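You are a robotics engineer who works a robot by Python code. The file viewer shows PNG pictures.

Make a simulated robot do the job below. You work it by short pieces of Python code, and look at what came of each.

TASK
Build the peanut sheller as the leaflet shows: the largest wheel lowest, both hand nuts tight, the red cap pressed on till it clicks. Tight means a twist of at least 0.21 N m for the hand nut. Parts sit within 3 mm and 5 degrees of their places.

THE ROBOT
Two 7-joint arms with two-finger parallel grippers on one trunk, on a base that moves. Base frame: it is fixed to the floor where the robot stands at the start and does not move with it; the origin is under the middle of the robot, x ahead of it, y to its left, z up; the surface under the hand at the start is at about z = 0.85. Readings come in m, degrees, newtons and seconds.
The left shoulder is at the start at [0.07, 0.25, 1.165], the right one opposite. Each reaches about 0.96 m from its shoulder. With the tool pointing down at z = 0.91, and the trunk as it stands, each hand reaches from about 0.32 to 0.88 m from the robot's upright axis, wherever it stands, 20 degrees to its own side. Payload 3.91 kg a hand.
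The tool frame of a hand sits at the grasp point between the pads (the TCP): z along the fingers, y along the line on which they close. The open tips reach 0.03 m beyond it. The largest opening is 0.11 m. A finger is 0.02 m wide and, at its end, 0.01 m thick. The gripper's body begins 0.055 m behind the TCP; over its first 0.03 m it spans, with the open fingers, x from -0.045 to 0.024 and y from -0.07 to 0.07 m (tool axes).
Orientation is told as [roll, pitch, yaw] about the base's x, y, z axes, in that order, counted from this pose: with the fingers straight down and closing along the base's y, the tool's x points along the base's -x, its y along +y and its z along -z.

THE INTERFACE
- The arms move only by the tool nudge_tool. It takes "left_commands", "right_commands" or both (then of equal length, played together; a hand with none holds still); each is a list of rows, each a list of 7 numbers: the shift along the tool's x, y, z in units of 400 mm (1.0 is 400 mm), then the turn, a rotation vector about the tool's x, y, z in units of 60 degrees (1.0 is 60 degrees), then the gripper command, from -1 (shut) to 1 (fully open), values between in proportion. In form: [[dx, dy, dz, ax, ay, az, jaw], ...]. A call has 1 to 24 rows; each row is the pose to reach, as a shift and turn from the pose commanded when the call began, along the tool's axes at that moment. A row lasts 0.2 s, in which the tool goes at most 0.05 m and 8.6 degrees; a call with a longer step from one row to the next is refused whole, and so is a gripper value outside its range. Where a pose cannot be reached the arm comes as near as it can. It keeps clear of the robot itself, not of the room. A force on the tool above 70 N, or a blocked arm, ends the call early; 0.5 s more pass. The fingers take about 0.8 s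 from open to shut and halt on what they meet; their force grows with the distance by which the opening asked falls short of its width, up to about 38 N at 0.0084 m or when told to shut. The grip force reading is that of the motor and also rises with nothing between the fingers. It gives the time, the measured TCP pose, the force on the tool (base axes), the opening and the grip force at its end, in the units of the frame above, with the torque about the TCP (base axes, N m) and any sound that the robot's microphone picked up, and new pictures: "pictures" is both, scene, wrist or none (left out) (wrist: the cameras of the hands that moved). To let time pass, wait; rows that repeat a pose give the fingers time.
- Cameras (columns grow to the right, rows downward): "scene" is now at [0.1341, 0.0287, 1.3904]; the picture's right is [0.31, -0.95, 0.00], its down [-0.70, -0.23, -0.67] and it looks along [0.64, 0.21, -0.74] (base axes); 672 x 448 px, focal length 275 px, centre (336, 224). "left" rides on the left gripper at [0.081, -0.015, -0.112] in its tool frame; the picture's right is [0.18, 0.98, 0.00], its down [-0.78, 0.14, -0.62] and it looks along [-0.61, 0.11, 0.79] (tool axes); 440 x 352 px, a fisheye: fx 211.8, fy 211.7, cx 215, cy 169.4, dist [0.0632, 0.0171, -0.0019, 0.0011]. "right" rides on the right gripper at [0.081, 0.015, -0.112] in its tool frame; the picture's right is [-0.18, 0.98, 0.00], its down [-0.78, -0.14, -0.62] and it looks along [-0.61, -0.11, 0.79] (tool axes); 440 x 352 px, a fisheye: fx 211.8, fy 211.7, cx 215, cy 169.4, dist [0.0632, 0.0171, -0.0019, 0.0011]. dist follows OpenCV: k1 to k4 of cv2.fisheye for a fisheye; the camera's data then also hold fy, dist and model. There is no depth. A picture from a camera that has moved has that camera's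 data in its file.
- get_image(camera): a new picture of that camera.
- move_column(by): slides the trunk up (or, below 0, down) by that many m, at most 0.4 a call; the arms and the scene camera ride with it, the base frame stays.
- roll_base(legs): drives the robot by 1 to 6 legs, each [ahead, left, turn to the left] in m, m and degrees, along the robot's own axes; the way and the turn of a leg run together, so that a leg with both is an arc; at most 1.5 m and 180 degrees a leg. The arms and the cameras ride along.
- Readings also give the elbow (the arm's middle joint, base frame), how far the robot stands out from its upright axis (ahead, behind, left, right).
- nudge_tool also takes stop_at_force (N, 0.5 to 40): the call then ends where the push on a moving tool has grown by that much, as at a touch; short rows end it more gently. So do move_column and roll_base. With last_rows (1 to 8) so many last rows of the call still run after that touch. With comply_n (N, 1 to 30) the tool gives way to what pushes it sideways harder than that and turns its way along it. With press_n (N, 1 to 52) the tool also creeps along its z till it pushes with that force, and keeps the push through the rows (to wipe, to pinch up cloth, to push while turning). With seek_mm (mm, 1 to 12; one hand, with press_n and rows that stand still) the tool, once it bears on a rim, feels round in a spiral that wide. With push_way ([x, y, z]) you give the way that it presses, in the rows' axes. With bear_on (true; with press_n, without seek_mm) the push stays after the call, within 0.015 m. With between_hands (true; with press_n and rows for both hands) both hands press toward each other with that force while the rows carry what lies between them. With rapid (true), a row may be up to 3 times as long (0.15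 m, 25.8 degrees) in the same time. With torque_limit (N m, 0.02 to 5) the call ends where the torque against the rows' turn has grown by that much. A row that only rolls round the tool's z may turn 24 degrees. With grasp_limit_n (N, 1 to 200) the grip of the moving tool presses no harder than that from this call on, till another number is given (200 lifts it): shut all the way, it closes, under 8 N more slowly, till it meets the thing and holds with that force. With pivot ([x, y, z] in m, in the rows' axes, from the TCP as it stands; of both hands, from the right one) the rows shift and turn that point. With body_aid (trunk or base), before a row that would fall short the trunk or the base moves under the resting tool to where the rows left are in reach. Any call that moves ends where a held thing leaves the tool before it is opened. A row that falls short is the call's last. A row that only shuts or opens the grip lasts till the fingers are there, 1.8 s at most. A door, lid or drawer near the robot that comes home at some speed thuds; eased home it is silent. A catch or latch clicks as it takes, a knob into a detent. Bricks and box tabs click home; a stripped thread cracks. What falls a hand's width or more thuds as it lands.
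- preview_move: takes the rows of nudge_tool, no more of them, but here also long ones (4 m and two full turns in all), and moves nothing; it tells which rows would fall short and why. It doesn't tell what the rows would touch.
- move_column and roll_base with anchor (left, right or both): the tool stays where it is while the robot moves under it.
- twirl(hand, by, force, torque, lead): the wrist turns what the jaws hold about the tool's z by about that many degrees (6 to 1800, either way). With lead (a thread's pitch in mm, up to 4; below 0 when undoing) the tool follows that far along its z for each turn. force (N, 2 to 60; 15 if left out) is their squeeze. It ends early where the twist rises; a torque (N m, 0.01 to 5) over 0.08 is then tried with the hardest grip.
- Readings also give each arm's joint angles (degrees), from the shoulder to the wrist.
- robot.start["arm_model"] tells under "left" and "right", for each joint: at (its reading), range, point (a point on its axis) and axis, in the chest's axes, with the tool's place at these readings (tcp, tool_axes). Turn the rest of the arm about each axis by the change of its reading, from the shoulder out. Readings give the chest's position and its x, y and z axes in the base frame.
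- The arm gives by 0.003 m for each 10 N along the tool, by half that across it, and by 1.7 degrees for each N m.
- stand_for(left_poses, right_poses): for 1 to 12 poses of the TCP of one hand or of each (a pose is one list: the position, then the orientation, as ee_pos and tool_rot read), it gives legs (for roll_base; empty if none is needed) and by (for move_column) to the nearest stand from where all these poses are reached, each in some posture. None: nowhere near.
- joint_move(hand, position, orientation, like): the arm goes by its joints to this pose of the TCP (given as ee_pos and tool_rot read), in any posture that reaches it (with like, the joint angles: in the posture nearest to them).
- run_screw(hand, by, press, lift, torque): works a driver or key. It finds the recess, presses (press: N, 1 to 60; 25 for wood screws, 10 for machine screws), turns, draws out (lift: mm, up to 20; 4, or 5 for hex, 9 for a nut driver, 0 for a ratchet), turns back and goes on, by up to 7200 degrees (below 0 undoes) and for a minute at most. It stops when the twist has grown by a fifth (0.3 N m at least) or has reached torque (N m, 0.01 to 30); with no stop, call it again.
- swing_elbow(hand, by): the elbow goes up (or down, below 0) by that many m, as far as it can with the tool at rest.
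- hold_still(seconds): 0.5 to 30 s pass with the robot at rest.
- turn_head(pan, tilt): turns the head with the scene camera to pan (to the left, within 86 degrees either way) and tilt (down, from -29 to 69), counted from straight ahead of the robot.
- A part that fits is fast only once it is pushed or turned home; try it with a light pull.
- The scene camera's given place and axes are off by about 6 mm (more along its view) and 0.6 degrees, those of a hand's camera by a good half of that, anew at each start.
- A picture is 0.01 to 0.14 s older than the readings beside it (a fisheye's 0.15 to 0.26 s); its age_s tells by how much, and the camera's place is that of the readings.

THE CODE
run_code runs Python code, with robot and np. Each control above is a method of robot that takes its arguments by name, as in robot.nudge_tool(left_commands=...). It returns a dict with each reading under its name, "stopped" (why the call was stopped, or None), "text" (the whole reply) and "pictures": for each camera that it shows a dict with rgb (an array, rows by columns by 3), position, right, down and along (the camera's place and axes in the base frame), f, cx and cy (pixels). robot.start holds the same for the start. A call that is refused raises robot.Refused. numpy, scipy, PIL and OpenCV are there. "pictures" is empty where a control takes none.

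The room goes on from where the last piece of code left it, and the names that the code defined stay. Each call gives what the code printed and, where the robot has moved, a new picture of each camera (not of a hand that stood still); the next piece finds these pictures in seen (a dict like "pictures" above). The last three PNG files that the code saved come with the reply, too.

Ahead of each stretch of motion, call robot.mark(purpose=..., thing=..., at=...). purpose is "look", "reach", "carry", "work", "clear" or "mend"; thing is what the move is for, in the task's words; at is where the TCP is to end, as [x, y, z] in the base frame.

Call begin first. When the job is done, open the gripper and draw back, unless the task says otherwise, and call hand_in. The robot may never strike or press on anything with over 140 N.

Request:
begin()

```text
The code runs in /workdir/runs/start0.
t: 0.0
left_ee_pos: [0.4571, 0.4795, 1.163]
left_tool_rot: [-0.1, 0.1, 0.0]
left_contact_force: [0.3, -0.1, -0.5]
left_wrist_torque: [-0.02, -0.01, 0.02]
left_opening: 0.1099
left_grasp_force: 0.1
left_joint angles: [104.5, 78.9, -76.3, 108.3, 102.2, -115.3, 32.5]
left_elbow: [0.1604, 0.6361, 1.1948]
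right_ee_pos: [0.575, 0.0544, 1.1038]
right_tool_rot: [0.0, 0.1, -0.1]
right_contact_force: [-0.3, 0.1, -0.8]
right_wrist_torque: [0.01, 0.02, 0.0]
right_opening: 0.1103
right_grasp_force: 0.0
right_joint angles: [91.6, 7.9, -72.4, 84.0, -90.4, 107.8, -103.7]
right_elbow: [0.468, -0.2875, 1.1846]
trunk travel left (down, up): [-0.6, 0.34]
robot x, y, heading: [-0.0009, -0.0001, 0.3]
stands out: [0.623, 0.29, 0.714, 0.358]
chest position: [0.0047, 0.0013, 1.1646]
chest axes: [[1.0, 0.0, -0.0036], [0.0, 1.0, -0.0019], [0.0036, 0.0019, 1.0]]
head pan, tilt: [18.3, 47.5]
at 0 s; pictures: scene, right, left
```

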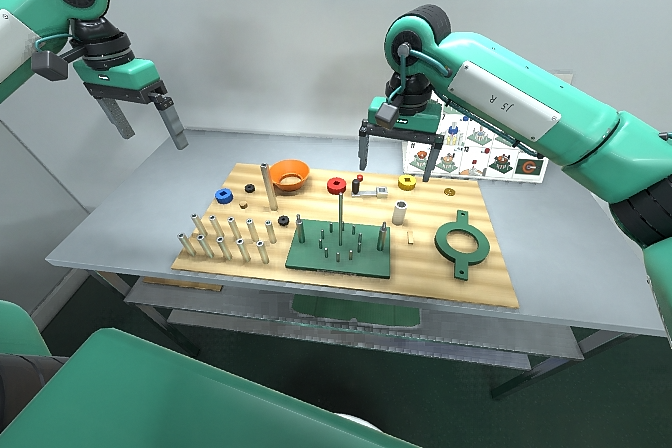

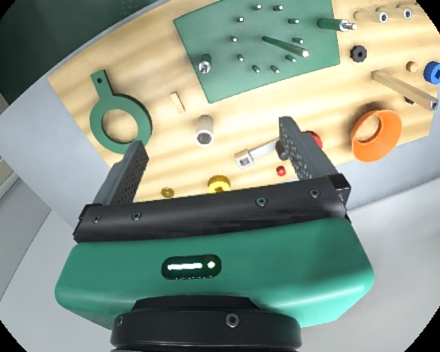

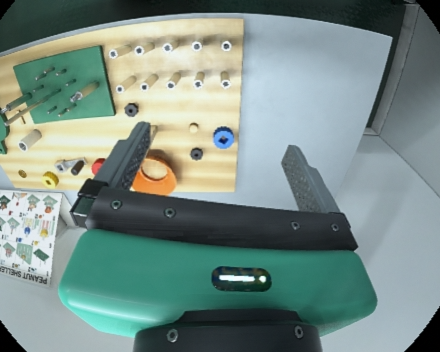

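```python
from PIL import Image
import cv2, os, json
print(robot.start.keys())
for k,v in robot.start['pictures'].items():
    print(k, {kk:(vv if kk!='rgb' else vv.shape) for kk,vv in v.items()})
def save(img,name,crop=None,scale=1):
    a=img
    if crop is not None:
        a=a[crop[1]:crop[3],crop[0]:crop[2]]
    a=cv2.resize(np.ascontiguousarray(a),None,fx=scale,fy=scale,interpolation=cv2.INTER_CUBIC)
    Image.fromarray(a).save(name)
P0=robot.start['pictures']
save(P0['scene']['rgb'],'a.png',(160,140,540,320),4)
save(P0['scene']['rgb'],'b.png',(390,80,570,200),7)
print(robot.start['arm_model'])
print(robot.start['text'])
print(os.getcwd(), os.listdir('.'))
```

```text
dict_keys(['stopped', 'text', 't', 'left_ee_pos', 'left_tool_rot', 'left_contact_force', 'left_wrist_torque', 'left_opening', 'left_grasp_force', 'left_joint angles', 'left_elbow', 'right_ee_pos', 'right_tool_rot', 'right_contact_force', 'right_wrist_torque', 'right_opening', 'right_grasp_force', 'right_joint angles', 'right_elbow', 'trunk travel left (down, up)', 'robot x, y, heading', 'stands out', 'chest position', 'chest axes', 'head pan, tilt', 'pictures', 'arm_model'])
scene {'position': array([0.1341, 0.0287, 1.3904]), 'right': array([ 3.132e-01, -9.497e-01,  7.000e-04]), 'down': array([-0.7024, -0.2321, -0.6729]), 'along': array([ 0.6392,  0.2103, -0.7397]), 'f': 275.2, 'cx': 336.0, 'cy': 224.0, 'age_s': 0.135, 'rgb': (448, 672, 3)}
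right {'position': array([0.4937, 0.069 , 1.2169]), 'right': array([ 0.1782,  0.984 , -0.0017]), 'down': array([ 0.775 , -0.1393,  0.6165]), 'along': array([ 0.6064, -0.1112, -0.7874]), 'f': 211.8, 'cx': 215.0, 'cy': 169.4, 'fy': 211.7, 'dist': array([ 0.0632,  0.0171, -0.0019,  0.0011]), 'model': 'fisheye', 'age_s': 0.177, 'rgb': (352, 440, 3)}
left {'position': array([0.3778, 0.4642, 1.2766]), 'right': array([-1.773e-01,  9.842e-01, -9.000e-04]), 'down': array([0.7755, 0.1403, 0.6155]), 'along': array([ 0.6059,  0.1085, -0.7881]), 'f': 211.8, 'cx': 215.0, 'cy': 169.4, 'fy': 211.7, 'dist': array([ 0.0632,  0.0171, -0.0019,  0.0011]), 'model': 'fisheye', 'age_s': 0.23, 'rgb': (352, 440, 3)}
{'left': {'at': [104.53, 78.87, -76.32, 108.27, 102.18, -115.33, 32.48], 'range': [[-66.0, 170.0], [-23.0, 147.0], [-147.0, 147.0], [2.0, 144.0], [-164.0, 164.0], [-115.0, 115.0], [-172.0, 172.0]], 'point': [[0.0658, 0.1722, 0.0009], [0.0658, 0.2478, 0.001], [0.0882, 0.3655, 0.0072], [0.1577, 0.6364, 0.0309], [0.2566, 0.5963, 0.0858], [0.4478, 0.4738, 0.1943], [0.4481, 0.474, 0.1393]], 'axis': [[0.0, -1.0, -0.0019], [-0.2545, -0.0018, 0.9671], [-0.1867, -0.9811, -0.051], [0.4716, -0.044, -0.8807], [-0.7598, 0.4866, -0.4312], [-0.5369, -0.8436, -0.0058], [-0.0063, -0.0029, 1.0]], 'slides': [False, False, False, False, False, False, False], 'tcp': [0.449, 0.4744, 0.0043], 'tool_axes': [[-1.0, 0.0, -0.0063], [0.0, 1.0, 0.0029], [0.0063, 0.0029, -1.0]]}, 'right': {'at': [91.61, 7.86, -72.39, 84.03, -90.39, 107.81, -103.66], 'range': [[-66.0, 170.0], [-23.0, 147.0], [-147.0, 147.0], [2.0, 144.0], [-164.0, 164.0], [-115.0, 115.0], [-172.0, 172.0]], 'point': [[0.0658, -0.1766, 0.0002], [0.0658, -0.2522, 0.0001], [0.1846, -0.2686, 0.0038], [0.4642, -0.2881, 0.0188], [0.51, -0.1833, 0.0554], [0.5661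, 0.0492, 0.1334], [0.5665, 0.0494, 0.0784]], 'axis': [[0.0, -1.0, -0.0019], [0.0318, 0.0019, -0.9995], [0.9901, -0.1368, 0.0312], [-0.0717, -0.3015, 0.9508], [0.2229, 0.9243, 0.3099], [-0.9717, 0.2362, -0.0054], [0.0063, 0.0028, -1.0]], 'slides': [False, False, False, False, False, False, False], 'tcp': [0.5673, 0.0498, -0.0566], 'tool_axes': [[-1.0, 0.0, -0.0063], [0.0, 1.0, 0.0028], [0.0063, 0.0028, -1.0]]}}
t: 0.0
left_ee_pos: [0.4571, 0.4795, 1.163]
left_tool_rot: [-0.1, 0.1, 0.0]
left_contact_force: [0.3, -0.1, -0.5]
left_wrist_torque: [-0.02, -0.01, 0.02]
left_opening: 0.1099
left_grasp_force: 0.1
left_joint angles: [104.5, 78.9, -76.3, 108.3, 102.2, -115.3, 32.5]
left_elbow: [0.1604, 0.6361, 1.1948]
right_ee_pos: [0.575, 0.0544, 1.1038]
right_tool_rot: [0.0, 0.1, -0.1]
right_contact_force: [-0.3, 0.1, -0.8]
right_wrist_torque: [0.01, 0.02, 0.0]
right_opening: 0.1103
right_grasp_force: 0.0
right_joint angles: [91.6, 7.9, -72.4, 84.0, -90.4, 107.8, -103.7]
right_elbow: [0.468, -0.2875, 1.1846]
trunk travel left (down, up): [-0.6, 0.34]
robot x, y, heading: [-0.0009, -0.0001, 0.3]
stands out: [0.623, 0.29, 0.714, 0.358]
chest position: [0.0047, 0.0013, 1.1646]
chest axes: [[1.0, 0.0, -0.0036], [0.0, 1.0, -0.0019], [0.0036, 0.0019, 1.0]]
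head pan, tilt: [18.3, 47.5]
/workdir/runs/start0 ['now.json', '.link', '.new', 'a.png', '.mark', '.shown', 'printed.txt', 'pics', 'b.png']
at 0 s; pictures: a.png, b.png
```

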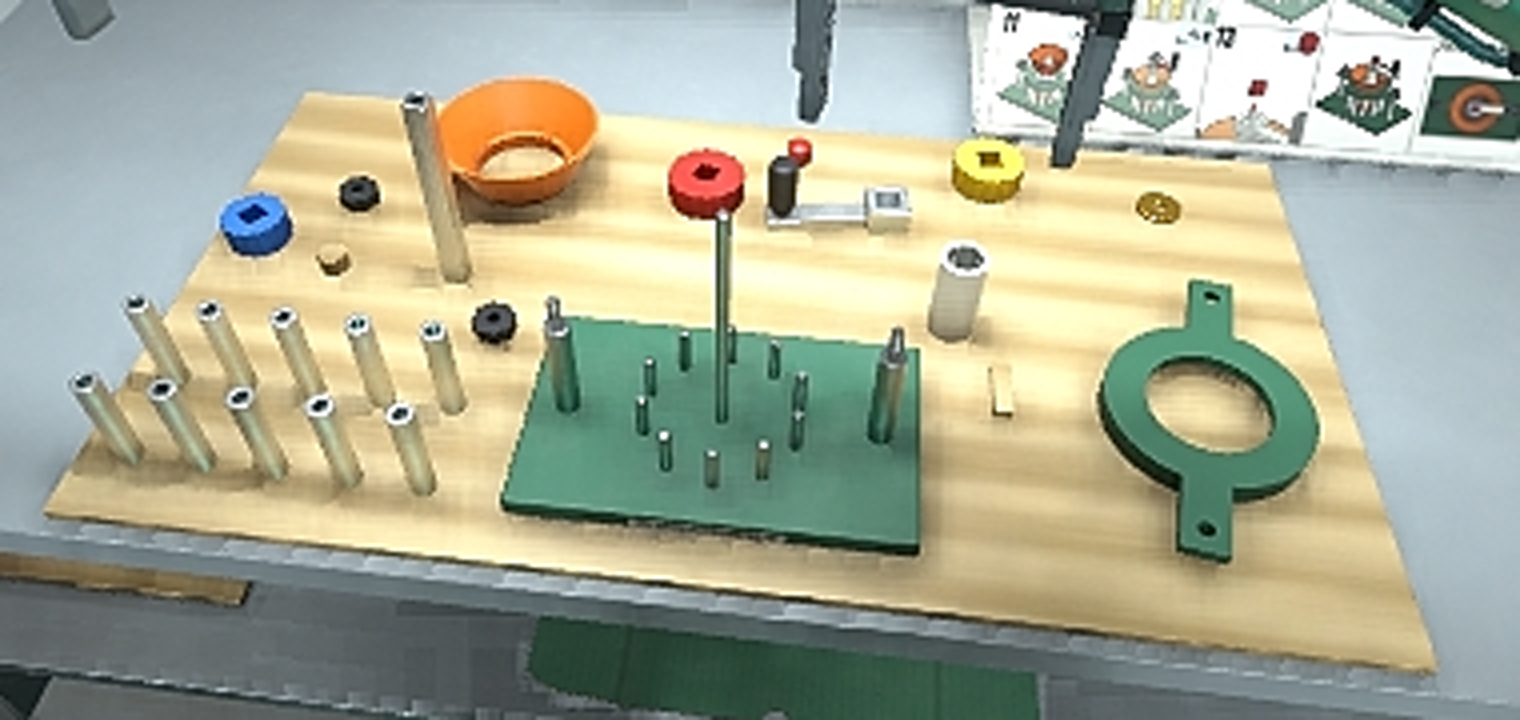

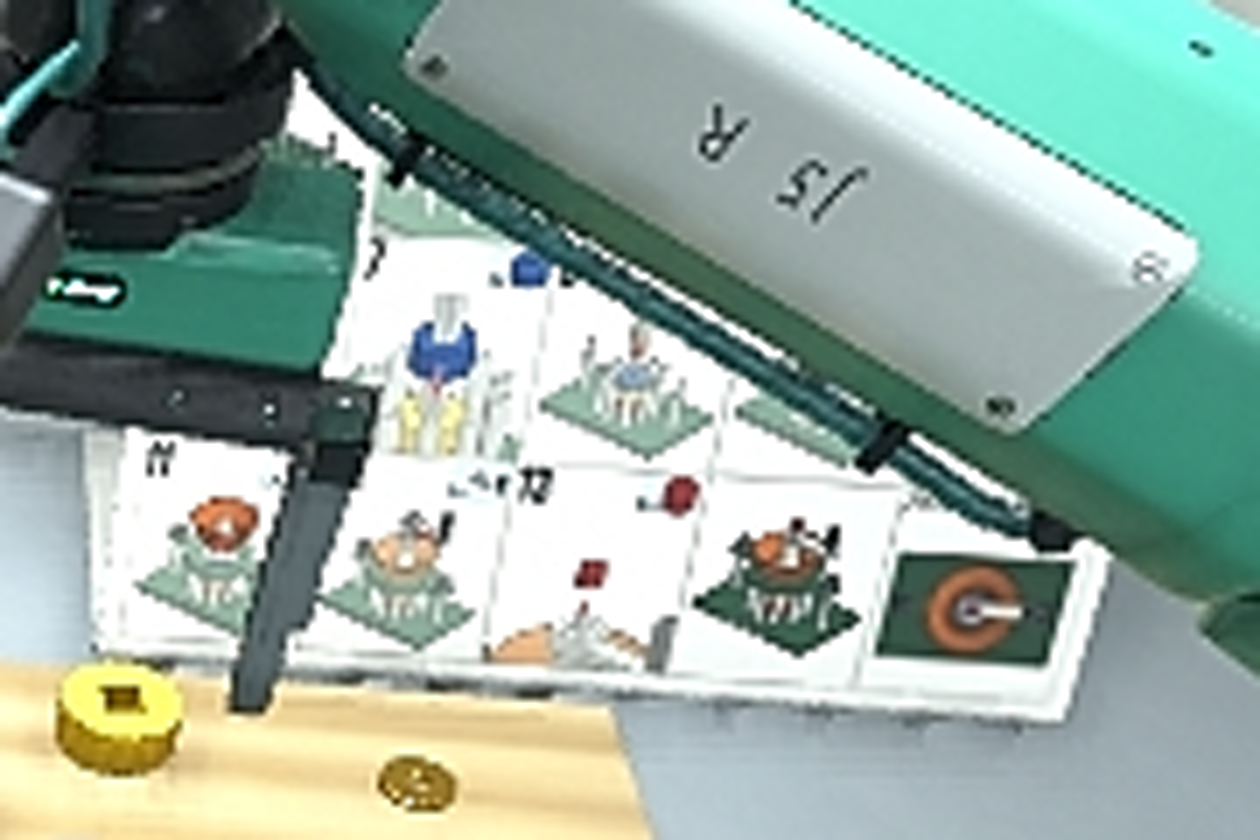

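```python
from scipy.spatial.transform import Rotation as Rot
def ray(c,u,v):
    if c.get('model')=='fisheye':
        K=np.array([[c['f'],0,c['cx']],[0,c['fy'],c['cy']],[0,0,1.]])
        xd=(u-c['cx'])/c['f']; yd=(v-c['cy'])/c['fy']
        td=np.hypot(xd,yd); th=td; k=c['dist']
        for _ in range(20):
            f=th*(1+k[0]*th**2+k[1]*th**4+k[2]*th**6+k[3]*th**8)-td
            df=1+3*k[0]*th**2+5*k[1]*th**4+7*k[2]*th**6+9*k[3]*th**8
            th-=f/df
        s=np.sin(th)/td if td>1e-9 else 1
        d=np.array([xd*s,yd*s,np.cos(th)])
    else:
        d=np.array([(u-c['cx'])/c['f'],(v-c['cy'])/c['f'],1.])
    d=d[0]*c['right']+d[1]*c['down']+d[2]*c['along']
    return d/np.linalg.norm(d)
def onz(c,u,v,z):
    d=ray(c,u,v); return c['position']+d*(z-c['position'][2])/d[2]
def proj(c,p):
    p=np.asarray(p,float); q=p-c['position']
    x=q@c['right']; y=q@c['down']; z=q@c['along']
    if c.get('model')=='fisheye':
        r=np.hypot(x,y); th=np.arctan2(r,z); k=c['dist']
        td=th*(1+k[0]*th**2+k[1]*th**4+k[2]*th**6+k[3]*th**8)
        s=td/np.maximum(r,1e-12)
        return np.stack([c['cx']+c['f']*x*s,c['cy']+c['fy']*y*s],-1)
    return np.stack([c['cx']+c['f']*x/z,c['cy']+c['f']*y/z],-1)
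def tri(obs):
    A=np.zeros((3,3)); b=np.zeros(3)
    for c,u,v in obs:
        d=ray(c,u,v); M=np.eye(3)-np.outer(d,d); A+=M; b+=M@c['position']
    p=np.linalg.solve(A,b)
    return p,[np.round(proj(c,p)-[u,v],1) for c,u,v in obs]
np.set_printoptions(precision=4,suppress=True,linewidth=150)
S=P0['scene'];Rr=P0['right'];Ll=P0['left']
for n,(u,v) in dict(bl=(403,172),br=(542,183),boardFL=(172,269),boardFR=(519,307),boardBL=(236,163),boardBR=(478,181),pin=(340,245)).items():
    print(n,onz(S,u,v,0.85))
print(tri([(S,340.5,193),(Rr,305,53)]))
print(tri([(S,407,179.5),(Rr,219,185),(Ll,49,180)]))
print(tri([(S,449.5,191.5),(Rr,167,192),(Ll,22,174)]))
save(Rr['rgb'],'a.png',(40,0,440,220),4)
save(Ll['rgb'],'b.png',(0,0,260,300),4)
```

```text
bl [0.8826 0.0489 0.85  ]
br [ 0.9615 -0.3655  0.85  ]
boardFL [0.3488 0.498  0.85  ]
boardFR [ 0.4987 -0.253   0.85  ]
boardBL [0.7571 0.5838 0.85  ]
boardBR [ 0.91   -0.1788  0.85  ]
pin [0.5373 0.1508 0.85  ]
(array([0.5267, 0.1456, 1.0287]), [array([1.4, 0.8]), array([3.8, 0.2])])
(array([0.8157, 0.0269, 0.8701]), [array([1.1, 1.5]), array([3.4, 3. ]), array([-0.7, -1.4])])
(array([ 0.825 , -0.101 ,  0.8565]), [array([ 1.9, -0.1]), array([3.4, 1.5]), array([-0.7, -1.9])])
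at 0 s; pictures: a.png, b.png
```

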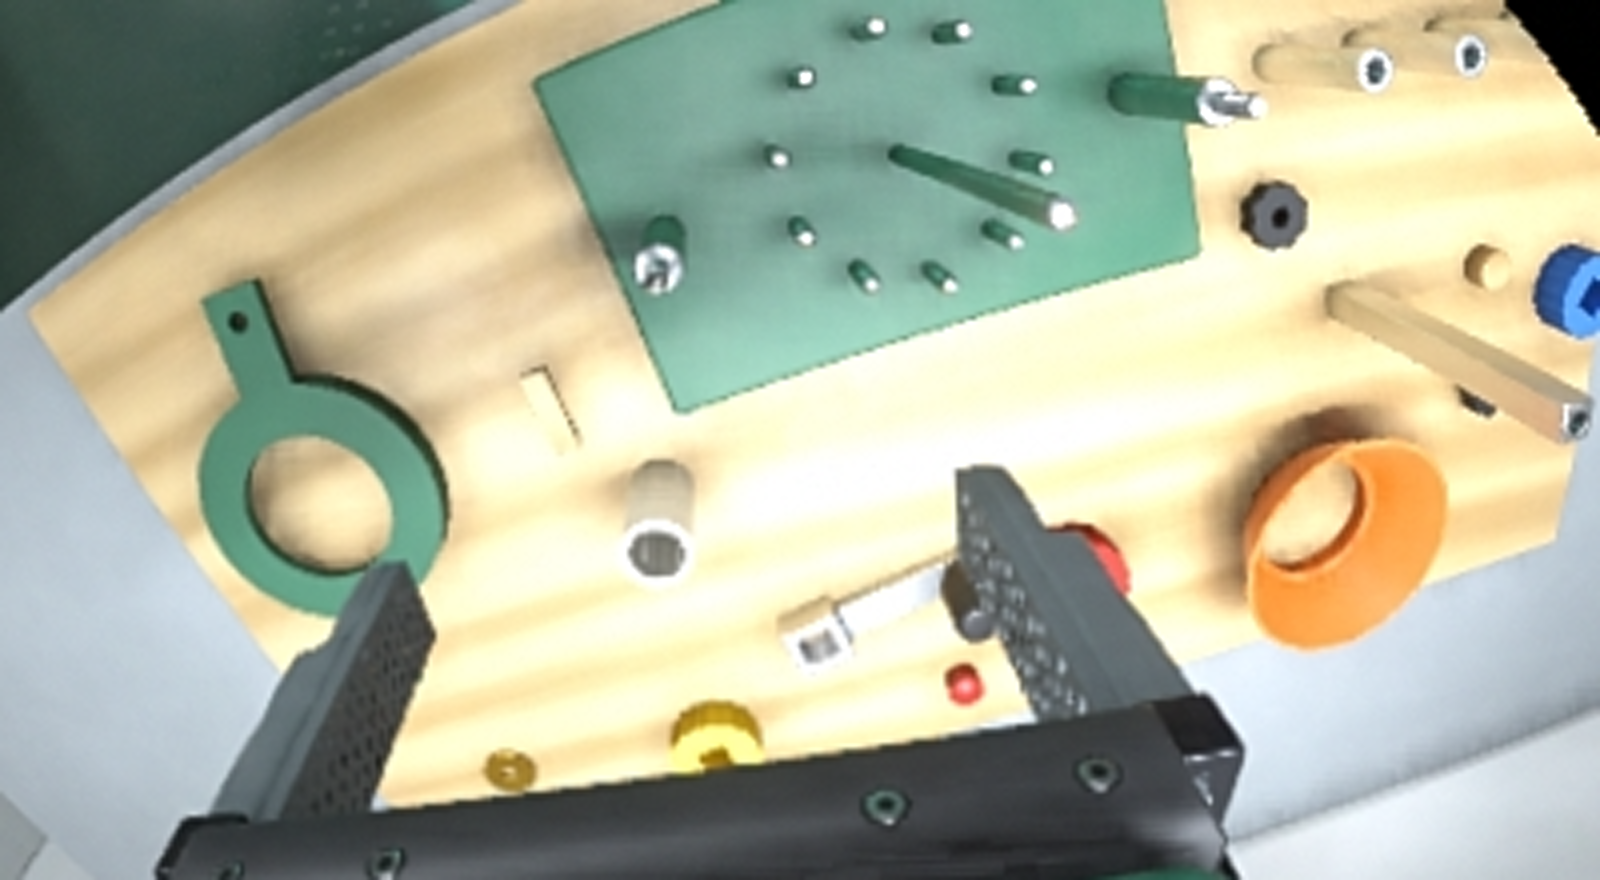

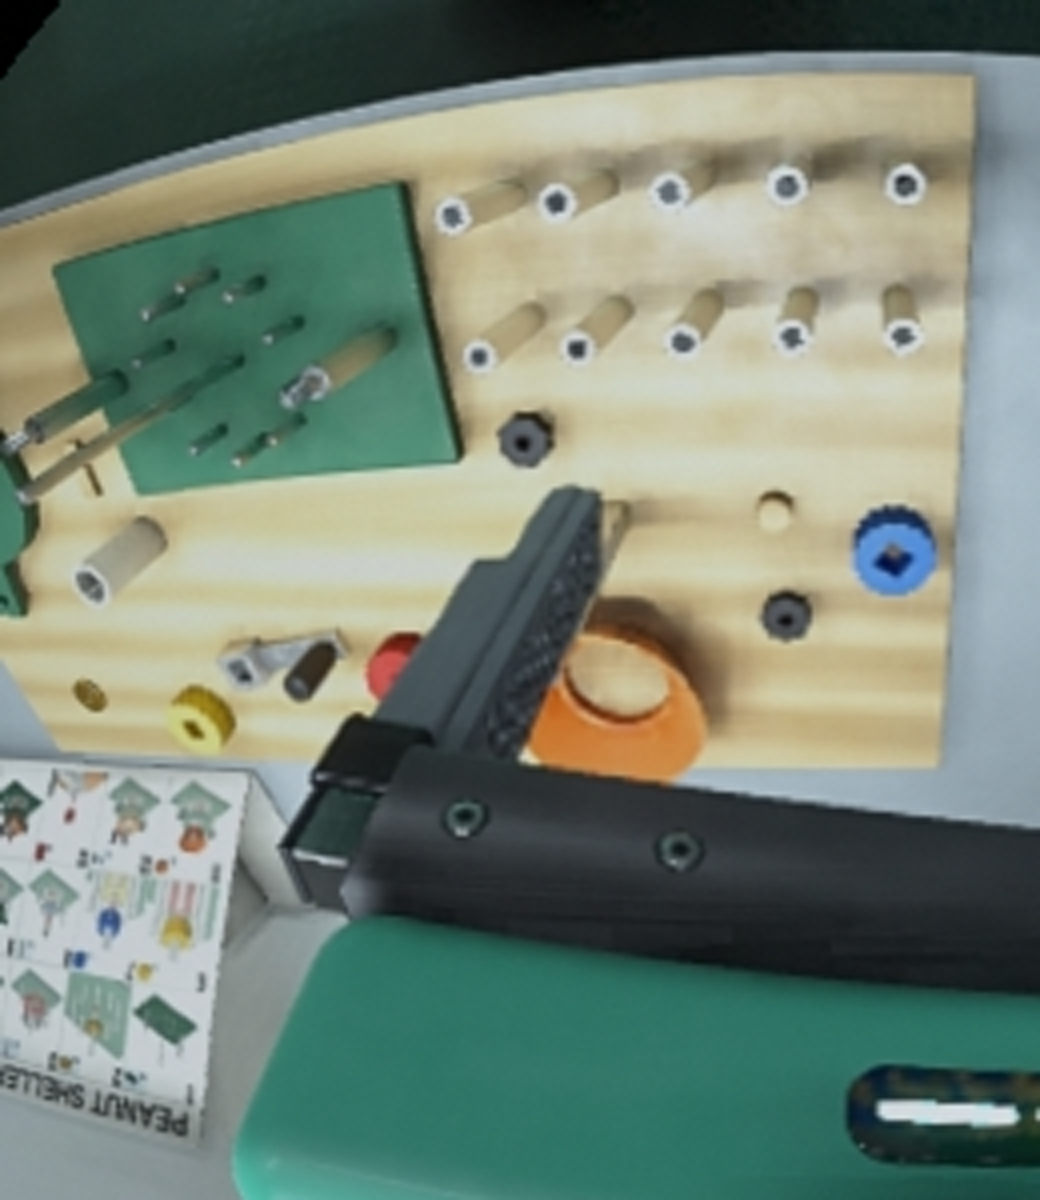

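```python
import time
fw=np.array([0.981,0.194,0]); lf=np.array([-0.194,0.981,0])
def onplane(c,u,v,p0,n):
    d=ray(c,u,v); return c['position']+d*((p0-c['position'])@n)/(d@n)
print(tri([(S,403,172),(Ll,62,193)]))
print(onplane(S,572,73,np.array([0.9615,-0.3655,.85]),lf))
print(onplane(Ll,50,286,np.array([0.8826,0.0489,.85]),lf))
print(onplane(Ll,62,193,np.array([0.8826,0.0489,.85]),lf))
help(robot.nudge_tool)
print([a for a in dir(robot) if not a.startswith('_')])
```

```text
(array([0.8827, 0.0485, 0.8545]), [array([ 0.4, -1.2]), array([ 0.3, -1.1])])
[ 1.1189 -0.3344  1.1087]
[1.03   0.078  1.1121]
[0.8838 0.0491 0.8585]
Help on function call in module __main__:

call(**given)

['Refused', 'start']
at 0 s; pictures: none, as the robot has not moved
```

```python
R0=np.diag([-1.,1,-1])
def Rrpy(r,p,y): return Rot.from_euler('xyz',[r,p,y],degrees=True).as_matrix()@R0
def rpy(R): return Rot.from_matrix(R@R0.T).as_euler('xyz',degrees=True)
def Rax(ax,deg): 
    ax=np.array(ax,float); return Rot.from_rotvec(ax/np.linalg.norm(ax)*np.radians(deg)).as_matrix()
last=dict(robot.start)
CMD={h:(np.array(last[h+'_ee_pos']),Rrpy(*last[h+'_tool_rot'])) for h in('left','right')}
JAW={'left':1.0,'right':1.0}
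def meas(h): return np.array(last[h+'_ee_pos']),Rrpy(*last[h+'_tool_rot'])
def jaw(w): return float(np.clip(w/0.11*2-1,-1,1))
def torows(h,poses):
    p0,Q0=CMD[h]; rows=[]
    for p,Q,j in poses:
        d=Q0.T@(np.asarray(p)-p0)/0.4
        a=Rot.from_matrix(Q0.T@Q).as_rotvec()/np.radians(60)
        rows.append([float(x) for x in (*d,*a,j)])
    return rows
def path(h,wps,vmax=0.045,wmax=8.0,n=None,blend=0.03,ease=True,start=None):
    """wps: list of (p,R,jaw); smooth path through them, corners rounded"""
    p0,Q0=CMD[h] if start is None else start[:2]
    pts=[(p0,Q0,JAW[h] if start is None else start[2])]
    for w in wps:
        pts.append((np.array(w[0],float),pts[-1][1] if w[1] is None else w[1],pts[-1][2] if w[2] is None else w[2]))
    s=[0]
    for a,b in zip(pts[:-1],pts[1:]):
        s.append(s[-1]+max(np.linalg.norm(b[0]-a[0])/vmax,np.degrees(Rot.from_matrix(a[1].T@b[1]).magnitude())/wmax,1e-3))
    s=np.array(s); T=s[-1]
    P=np.array([q[0] for q in pts]); J=np.array([q[2] for q in pts])
    from scipy.spatial.transform import Slerp
    sl=Slerp(s,Rot.from_matrix([q[1] for q in pts]))
    def at(t): return np.array([np.interp(t,s,P[:,i]) for i in range(3)])
    def ats(t):
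        w=min(blend/vmax,t,T-t)
        if w<1e-6: return at(t)
        return np.mean([at(x) for x in np.linspace(t-w,t+w,21)],0)
    if n is None: n=int(np.ceil(T+(1.5 if ease else 0)))
    n=max(n,1)
    if ease and n>=3:
        v=np.ones(n); v[0]=0.5; v[-1]=0.35; 
        if n>=4: v[-2]=0.75
    else: v=np.ones(n)
    ts=np.cumsum(v)/v.sum()*T
    return [(ats(min(t,T)),sl([min(t,T)]).as_matrix()[0],float(np.interp(t,s,J))) for t in ts]
def show(r,hs=('left','right')):
    print('t',r['t'],'stopped:',r['stopped'], '| sound:',r.get('sound'))
    for h in hs:
        print(' ',h,'pos',r[h+'_ee_pos'],'rot',r[h+'_tool_rot'],'F',r[h+'_contact_force'],'T',r[h+'_wrist_torque'],'open',r[h+'_opening'],'grip',r[h+'_grasp_force'],'q',r[h+'_joint angles'])
LOG=[]
def run(left=None,right=None,pictures='none',quiet=False,**kw):
    global last
    args={}; 
    if left is not None and right is not None:
        m=max(len(left),len(right)); left=left+[left[-1]]*(m-len(left)); right=right+[right[-1]]*(m-len(right))
    ps={'left':left,'right':right}
    hs=[h for h in ps if ps[h] is not None]
    N=len(ps[hs[0]])
    for i in range(0,N,24):
        args={h+'_commands':torows(h,ps[h][i:i+24]) for h in hs}
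        r=robot.nudge_tool(**args,pictures=pictures if i+24>=N else 'none',**kw)
        last=r; LOG.append(r)
        for h in hs:
            q=ps[h][i:i+24][-1]
            if r['stopped'] or any(k in kw for k in('press_n','comply_n')): CMD[h]=meas(h)
            else: CMD[h]=(np.array(q[0]),q[1])
            JAW[h]=q[2]
        if r['stopped']: break
    if not quiet: show(r,hs)
    return r
def preview(h,poses):
    r=robot.preview_move(**{h+'_commands':torows(h,poses)})
    print(r['text']); return r
Lc=np.array([0.998,-0.143,0.975]); Ln=np.array([-0.85,-0.168,0.5])
Rlook=Rax([0,0,1],11.3)@Rax([0,1,0],-42)@Rax([0,0,1],10)@R0
camoff={'right':np.array([0.081,0.015,-0.112]),'left':np.array([0.081,-0.015,-0.112])}
plook=Lc+0.25*Ln-Rlook@camoff['right']
print(plook,rpy(Rlook),(plook+0.03*Rlook[:,2]-Lc)@Ln)
pp=path('right',[(plook,Rlook,None)])
print(len(pp)); preview('right',pp)
```

```text
[ 0.9192 -0.159   1.0719] [ -8.8864 -41.221   24.6478] 0.08960968859515064
11
every row is in reach
at 0 s; pictures: scene
```

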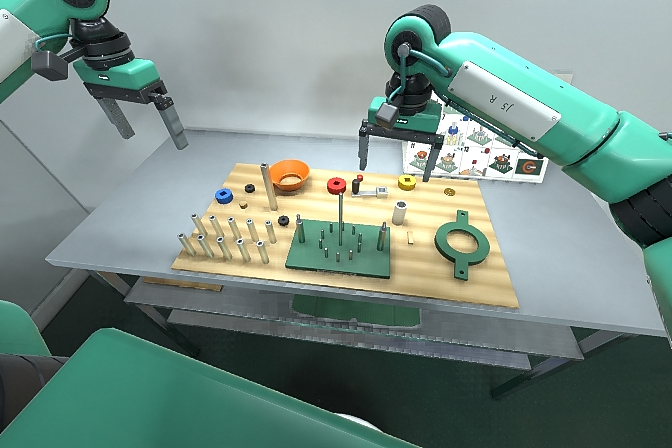

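```python
robot.mark(purpose='look',thing='leaflet',at=[float(x) for x in plook])
r=run(right=pp,pictures='both')
print(r['text'])
c=r['pictures']['right']; LF1=c; S1=r['pictures']['scene']
save(np.rot90(c['rgb'],2),'a.png',(20,110,440,352),4)
```

```text
t 3.5 stopped: None | sound: None
  right pos [0.9178, -0.1609, 1.0719] rot [-9.1, -41.2, 24.7] F [-1.0, -1.0, 0.4] T [0.0, 0.01, -0.03] open 0.1103 grip 0.0 q [91.0, 17.2, -82.2, 46.8, -109.6, 56.6, -168.2]
t: 3.5
left_ee_pos: [0.4572, 0.4794, 1.1631]
left_tool_rot: [-0.1, 0.1, 0.0]
left_contact_force: [-0.3, 0.2, 0.8]
left_wrist_torque: [0.0, 0.02, 0.01]
left_opening: 0.1099
left_grasp_force: 0.1
left_joint angles: [104.4, 79.1, -76.4, 108.4, 102.1, -115.1, 32.3]
left_elbow: [0.163, 0.6393, 1.195]
right_ee_pos: [0.9178, -0.1609, 1.0719]
right_tool_rot: [-9.1, -41.2, 24.7]
right_contact_force: [-1.0, -1.0, 0.4]
right_wrist_torque: [0.0, 0.01, -0.03]
right_opening: 0.1103
right_grasp_force: 0.0
right_joint angles: [91.0, 17.2, -82.2, 46.8, -109.6, 56.6, -168.2]
right_elbow: [0.46, -0.3484, 1.1746]
right joints allow a turn about the tool's z of: [360.0, 0.0]
trunk travel left (down, up): [-0.6, 0.34]
robot x, y, heading: [-0.0009, -0.0001, 0.3]
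stands out: [0.965, 0.29, 0.713, 0.424]
chest position: [0.0043, 0.0011, 1.1664]
chest axes: [[1.0, 0.0, -0.0041], [0.0, 1.0, -0.0013], [0.0041, 0.0013, 1.0]]
head pan, tilt: [18.3, 47.5]
at 3 s; pictures: scene, right, a.png
```

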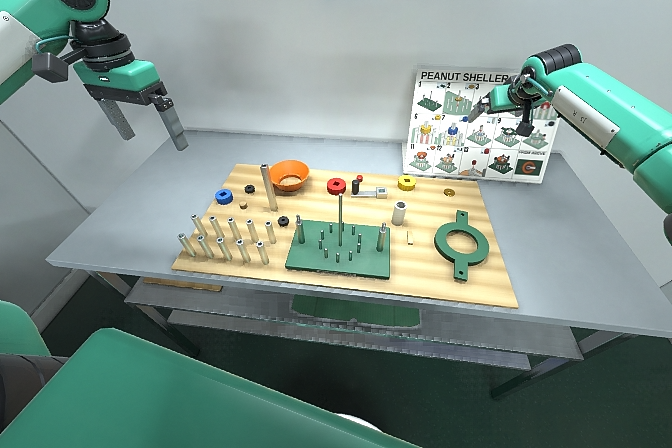

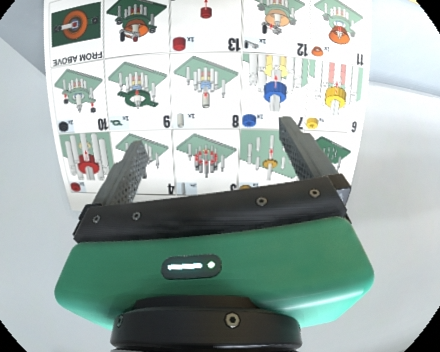

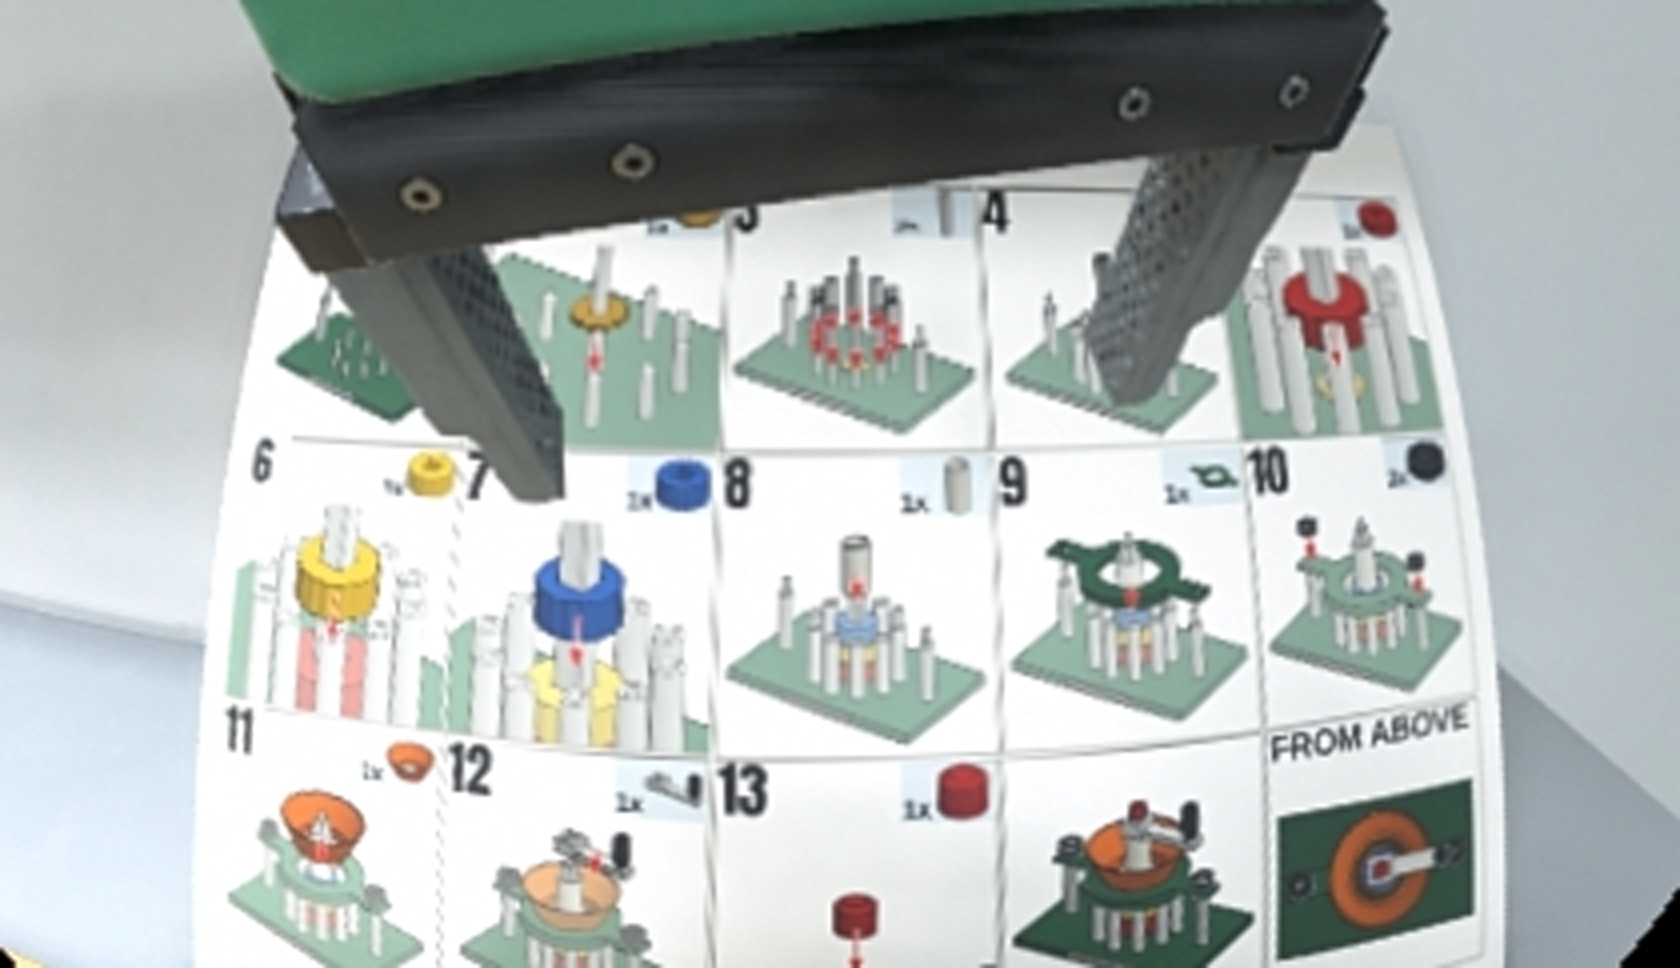

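```python
def grab(cam,n=4):
    ims=[]
    for i in range(n):
        r=robot.get_image(camera=cam); c=r['pictures'][cam]; ims.append(c['rgb'].astype(np.float32))
    c=dict(c); c['rgb']=np.clip(np.mean(ims,0)+.5,0,255).astype(np.uint8); c['f32']=np.mean(ims,0); return c
LF1=grab('right',6); S1=grab('scene',6)
def rect(c,p0,ex,ey,w,h,res):
    xs=(np.arange(int(w/res))-int(w/res)/2+.5)*res; ys=(np.arange(int(h/res))-int(h/res)/2+.5)*res
    X,Y=np.meshgrid(xs,ys); Pp=np.asarray(p0)+X[...,None]*np.asarray(ex)+Y[...,None]*np.asarray(ey)
    uv=proj(c,Pp).astype(np.float32)
    return cv2.remap(c['rgb'],uv[...,0],uv[...,1],cv2.INTER_CUBIC)
up=np.cross(Ln,-lf); up/=np.linalg.norm(up); print(up)
Image.fromarray(rect(LF1,Lc,-lf,-up,0.44,0.30,0.00025)).save('a.png')
Image.fromarray(rect(S1,Lc,-lf,-up,0.44,0.30,0.0003)).save('b.png')
save(S1['rgb'],'c.png',(160,140,540,320),4)
```

```text
[0.4903 0.097  0.8661]
at 3 s; pictures: a.png, b.png, c.png
```

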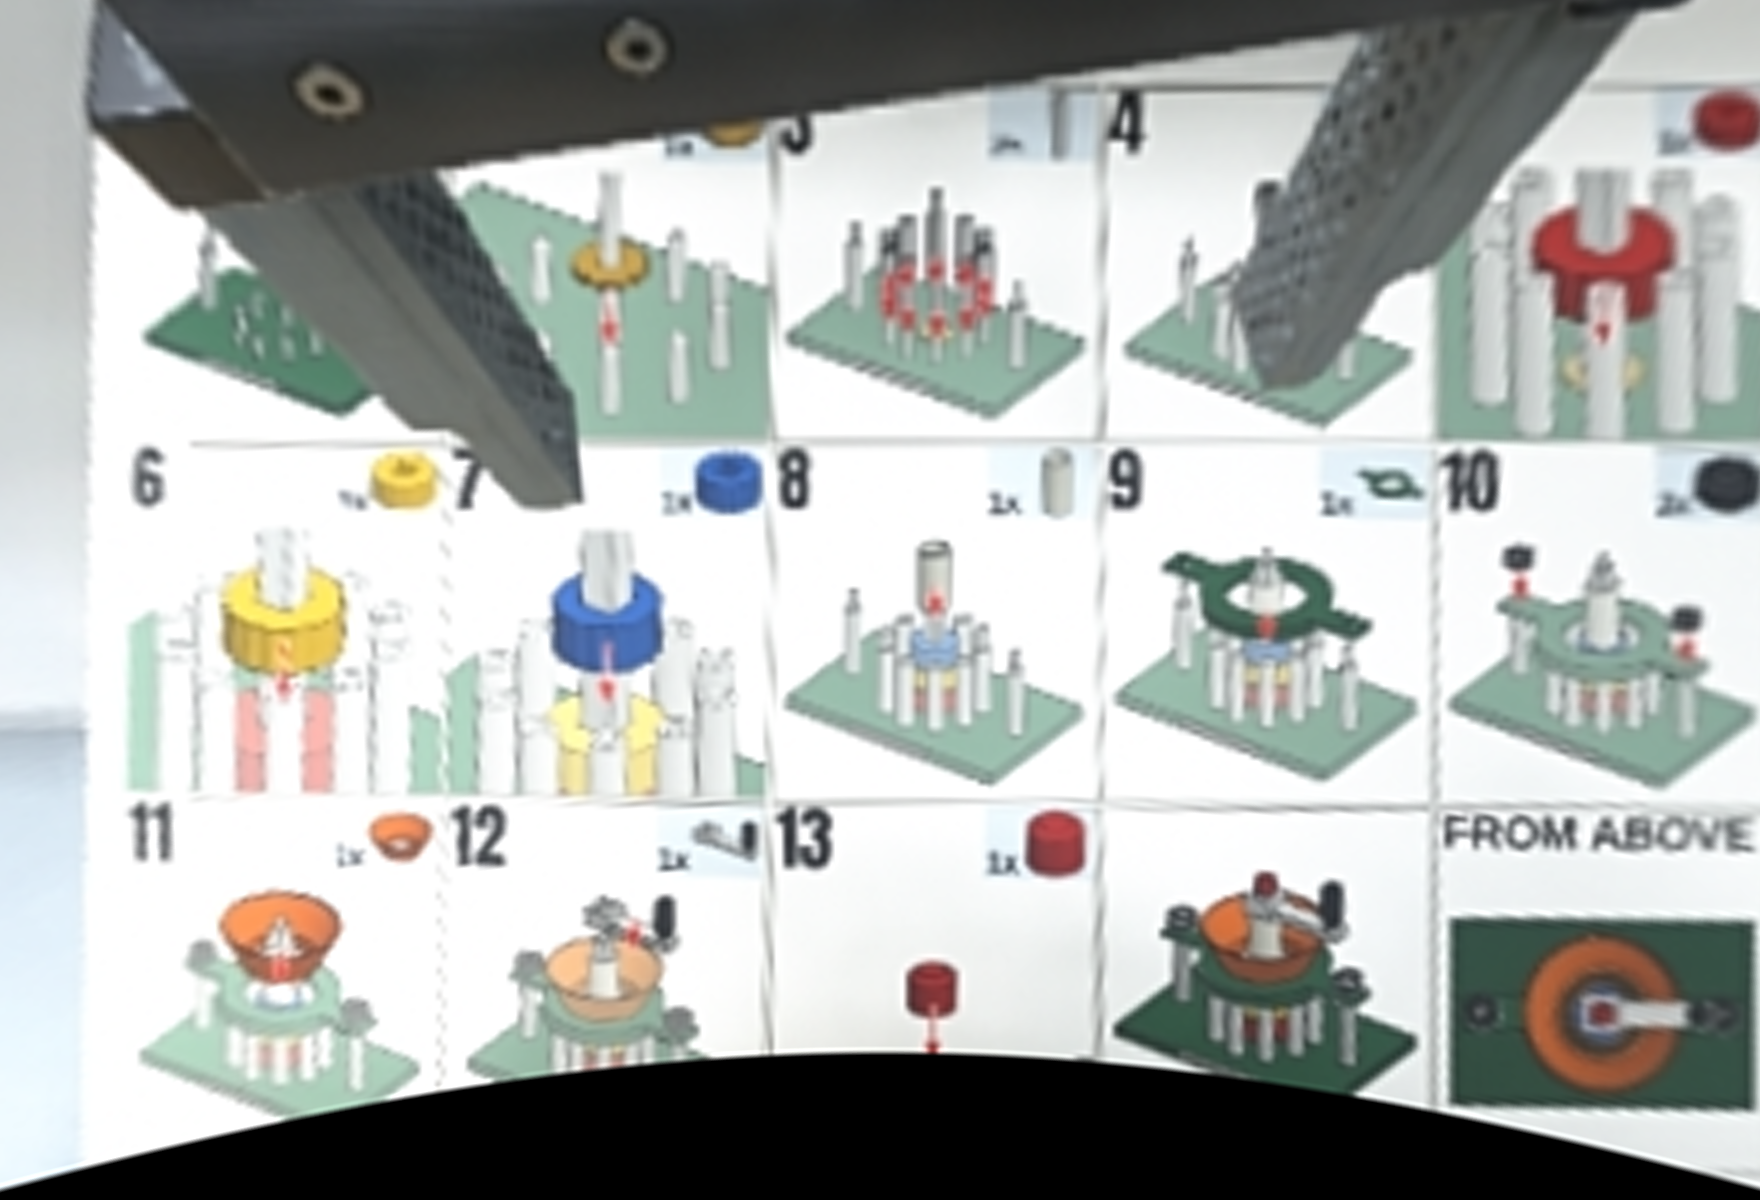

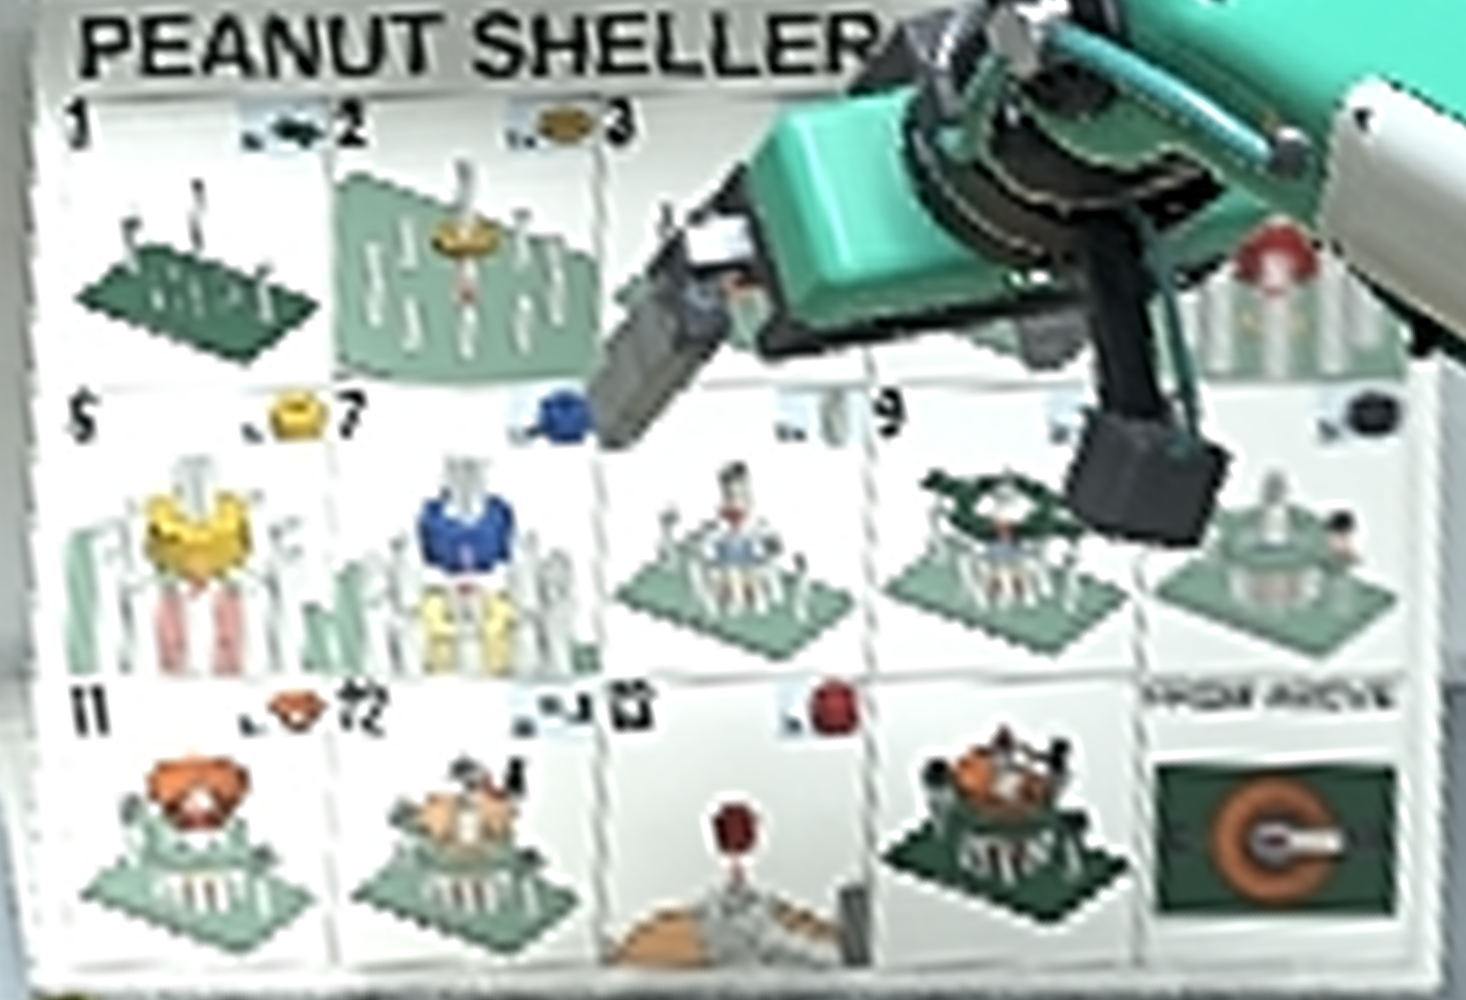

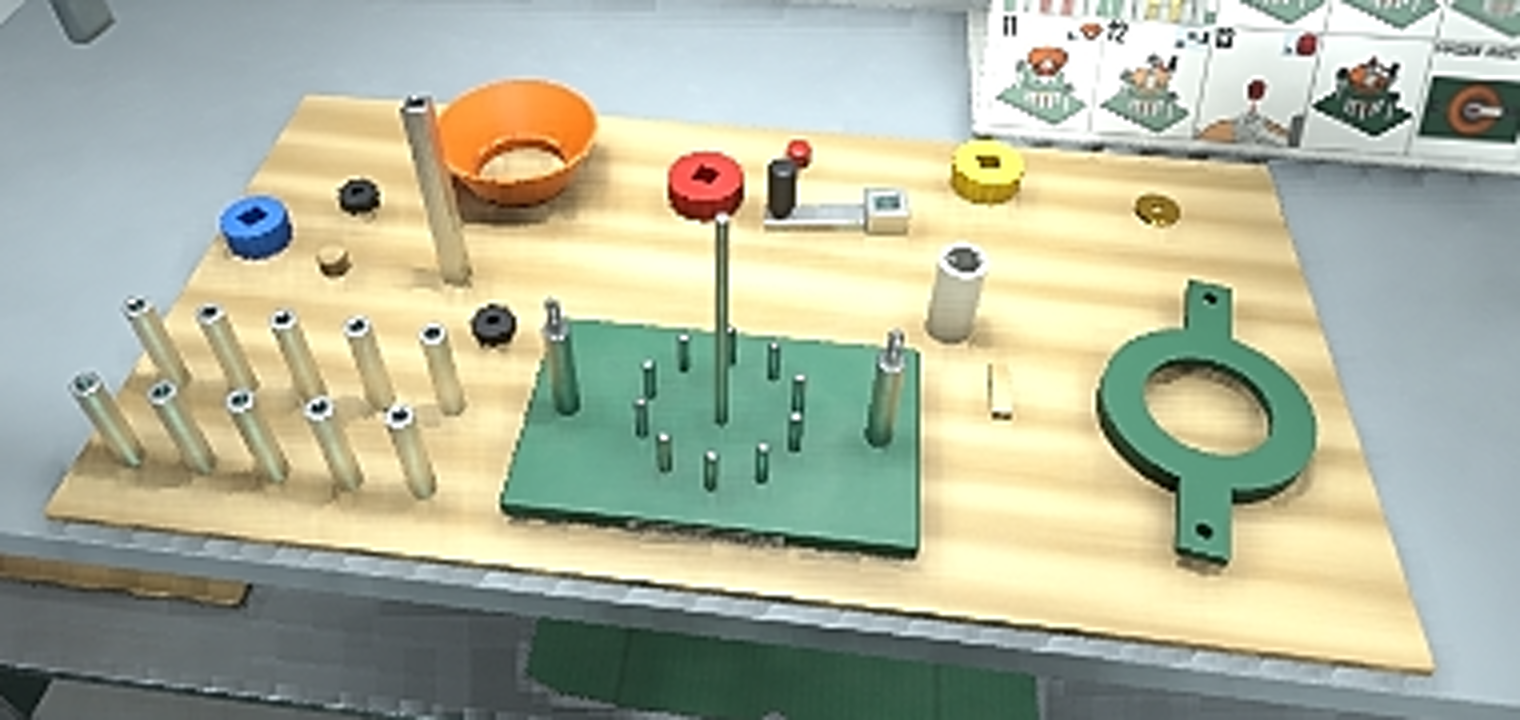

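```python
from PIL import ImageDraw
def zoom(c,crop,scale,name,pts=None,grid=10,lines=None,gamma=1.0):
    img=c['rgb'] if isinstance(c,dict) else c
    x0,y0,x1,y1=[int(x) for x in crop]
    M=np.array([[scale,0,(0.5-x0)*scale-0.5],[0,scale,(0.5-y0)*scale-0.5]])
    a=cv2.warpAffine(img,M,((x1-x0)*scale,(y1-y0)*scale),flags=cv2.INTER_CUBIC)
    if gamma!=1: a=(255*(a/255.)**gamma).astype(np.uint8)
    im=Image.fromarray(a); d=ImageDraw.Draw(im)
    f=lambda u,v:((u-x0+0.5)*scale-0.5,(v-y0+0.5)*scale-0.5)
    if grid:
        for u in range((x0//grid+1)*grid,x1,grid):
            X=f(u,0)[0]; d.line([X,0,X,8],fill=(255,0,255)); d.text((X+2,8),str(u),fill=(255,0,255))
        for v in range((y0//grid+1)*grid,y1,grid):
            Y=f(0,v)[1]; d.line([0,Y,8,Y],fill=(255,0,255)); d.text((10,Y-5),str(v),fill=(255,0,255))
    if pts is not None:
        for p in pts:
            X,Y=f(p[0],p[1]); d.line([X-5,Y,X+5,Y],fill=(255,0,0)); d.line([X,Y-5,X,Y+5],fill=(255,0,0))
    if lines is not None:
        for L in lines:
            d.line([f(*p) for p in L],fill=(255,0,255),width=1)
    if name: im.save(name)
    return im
L1=grab('left',6)
zoom(S1,(280,185,400,285),12,'a.png')
zoom(Rr,(170,0,390,110),8,'b.png')
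zoom(L1,(0,30,140,130),11,'c.png')
```

```text
at 3 s; pictures: a.png, b.png, c.png
```

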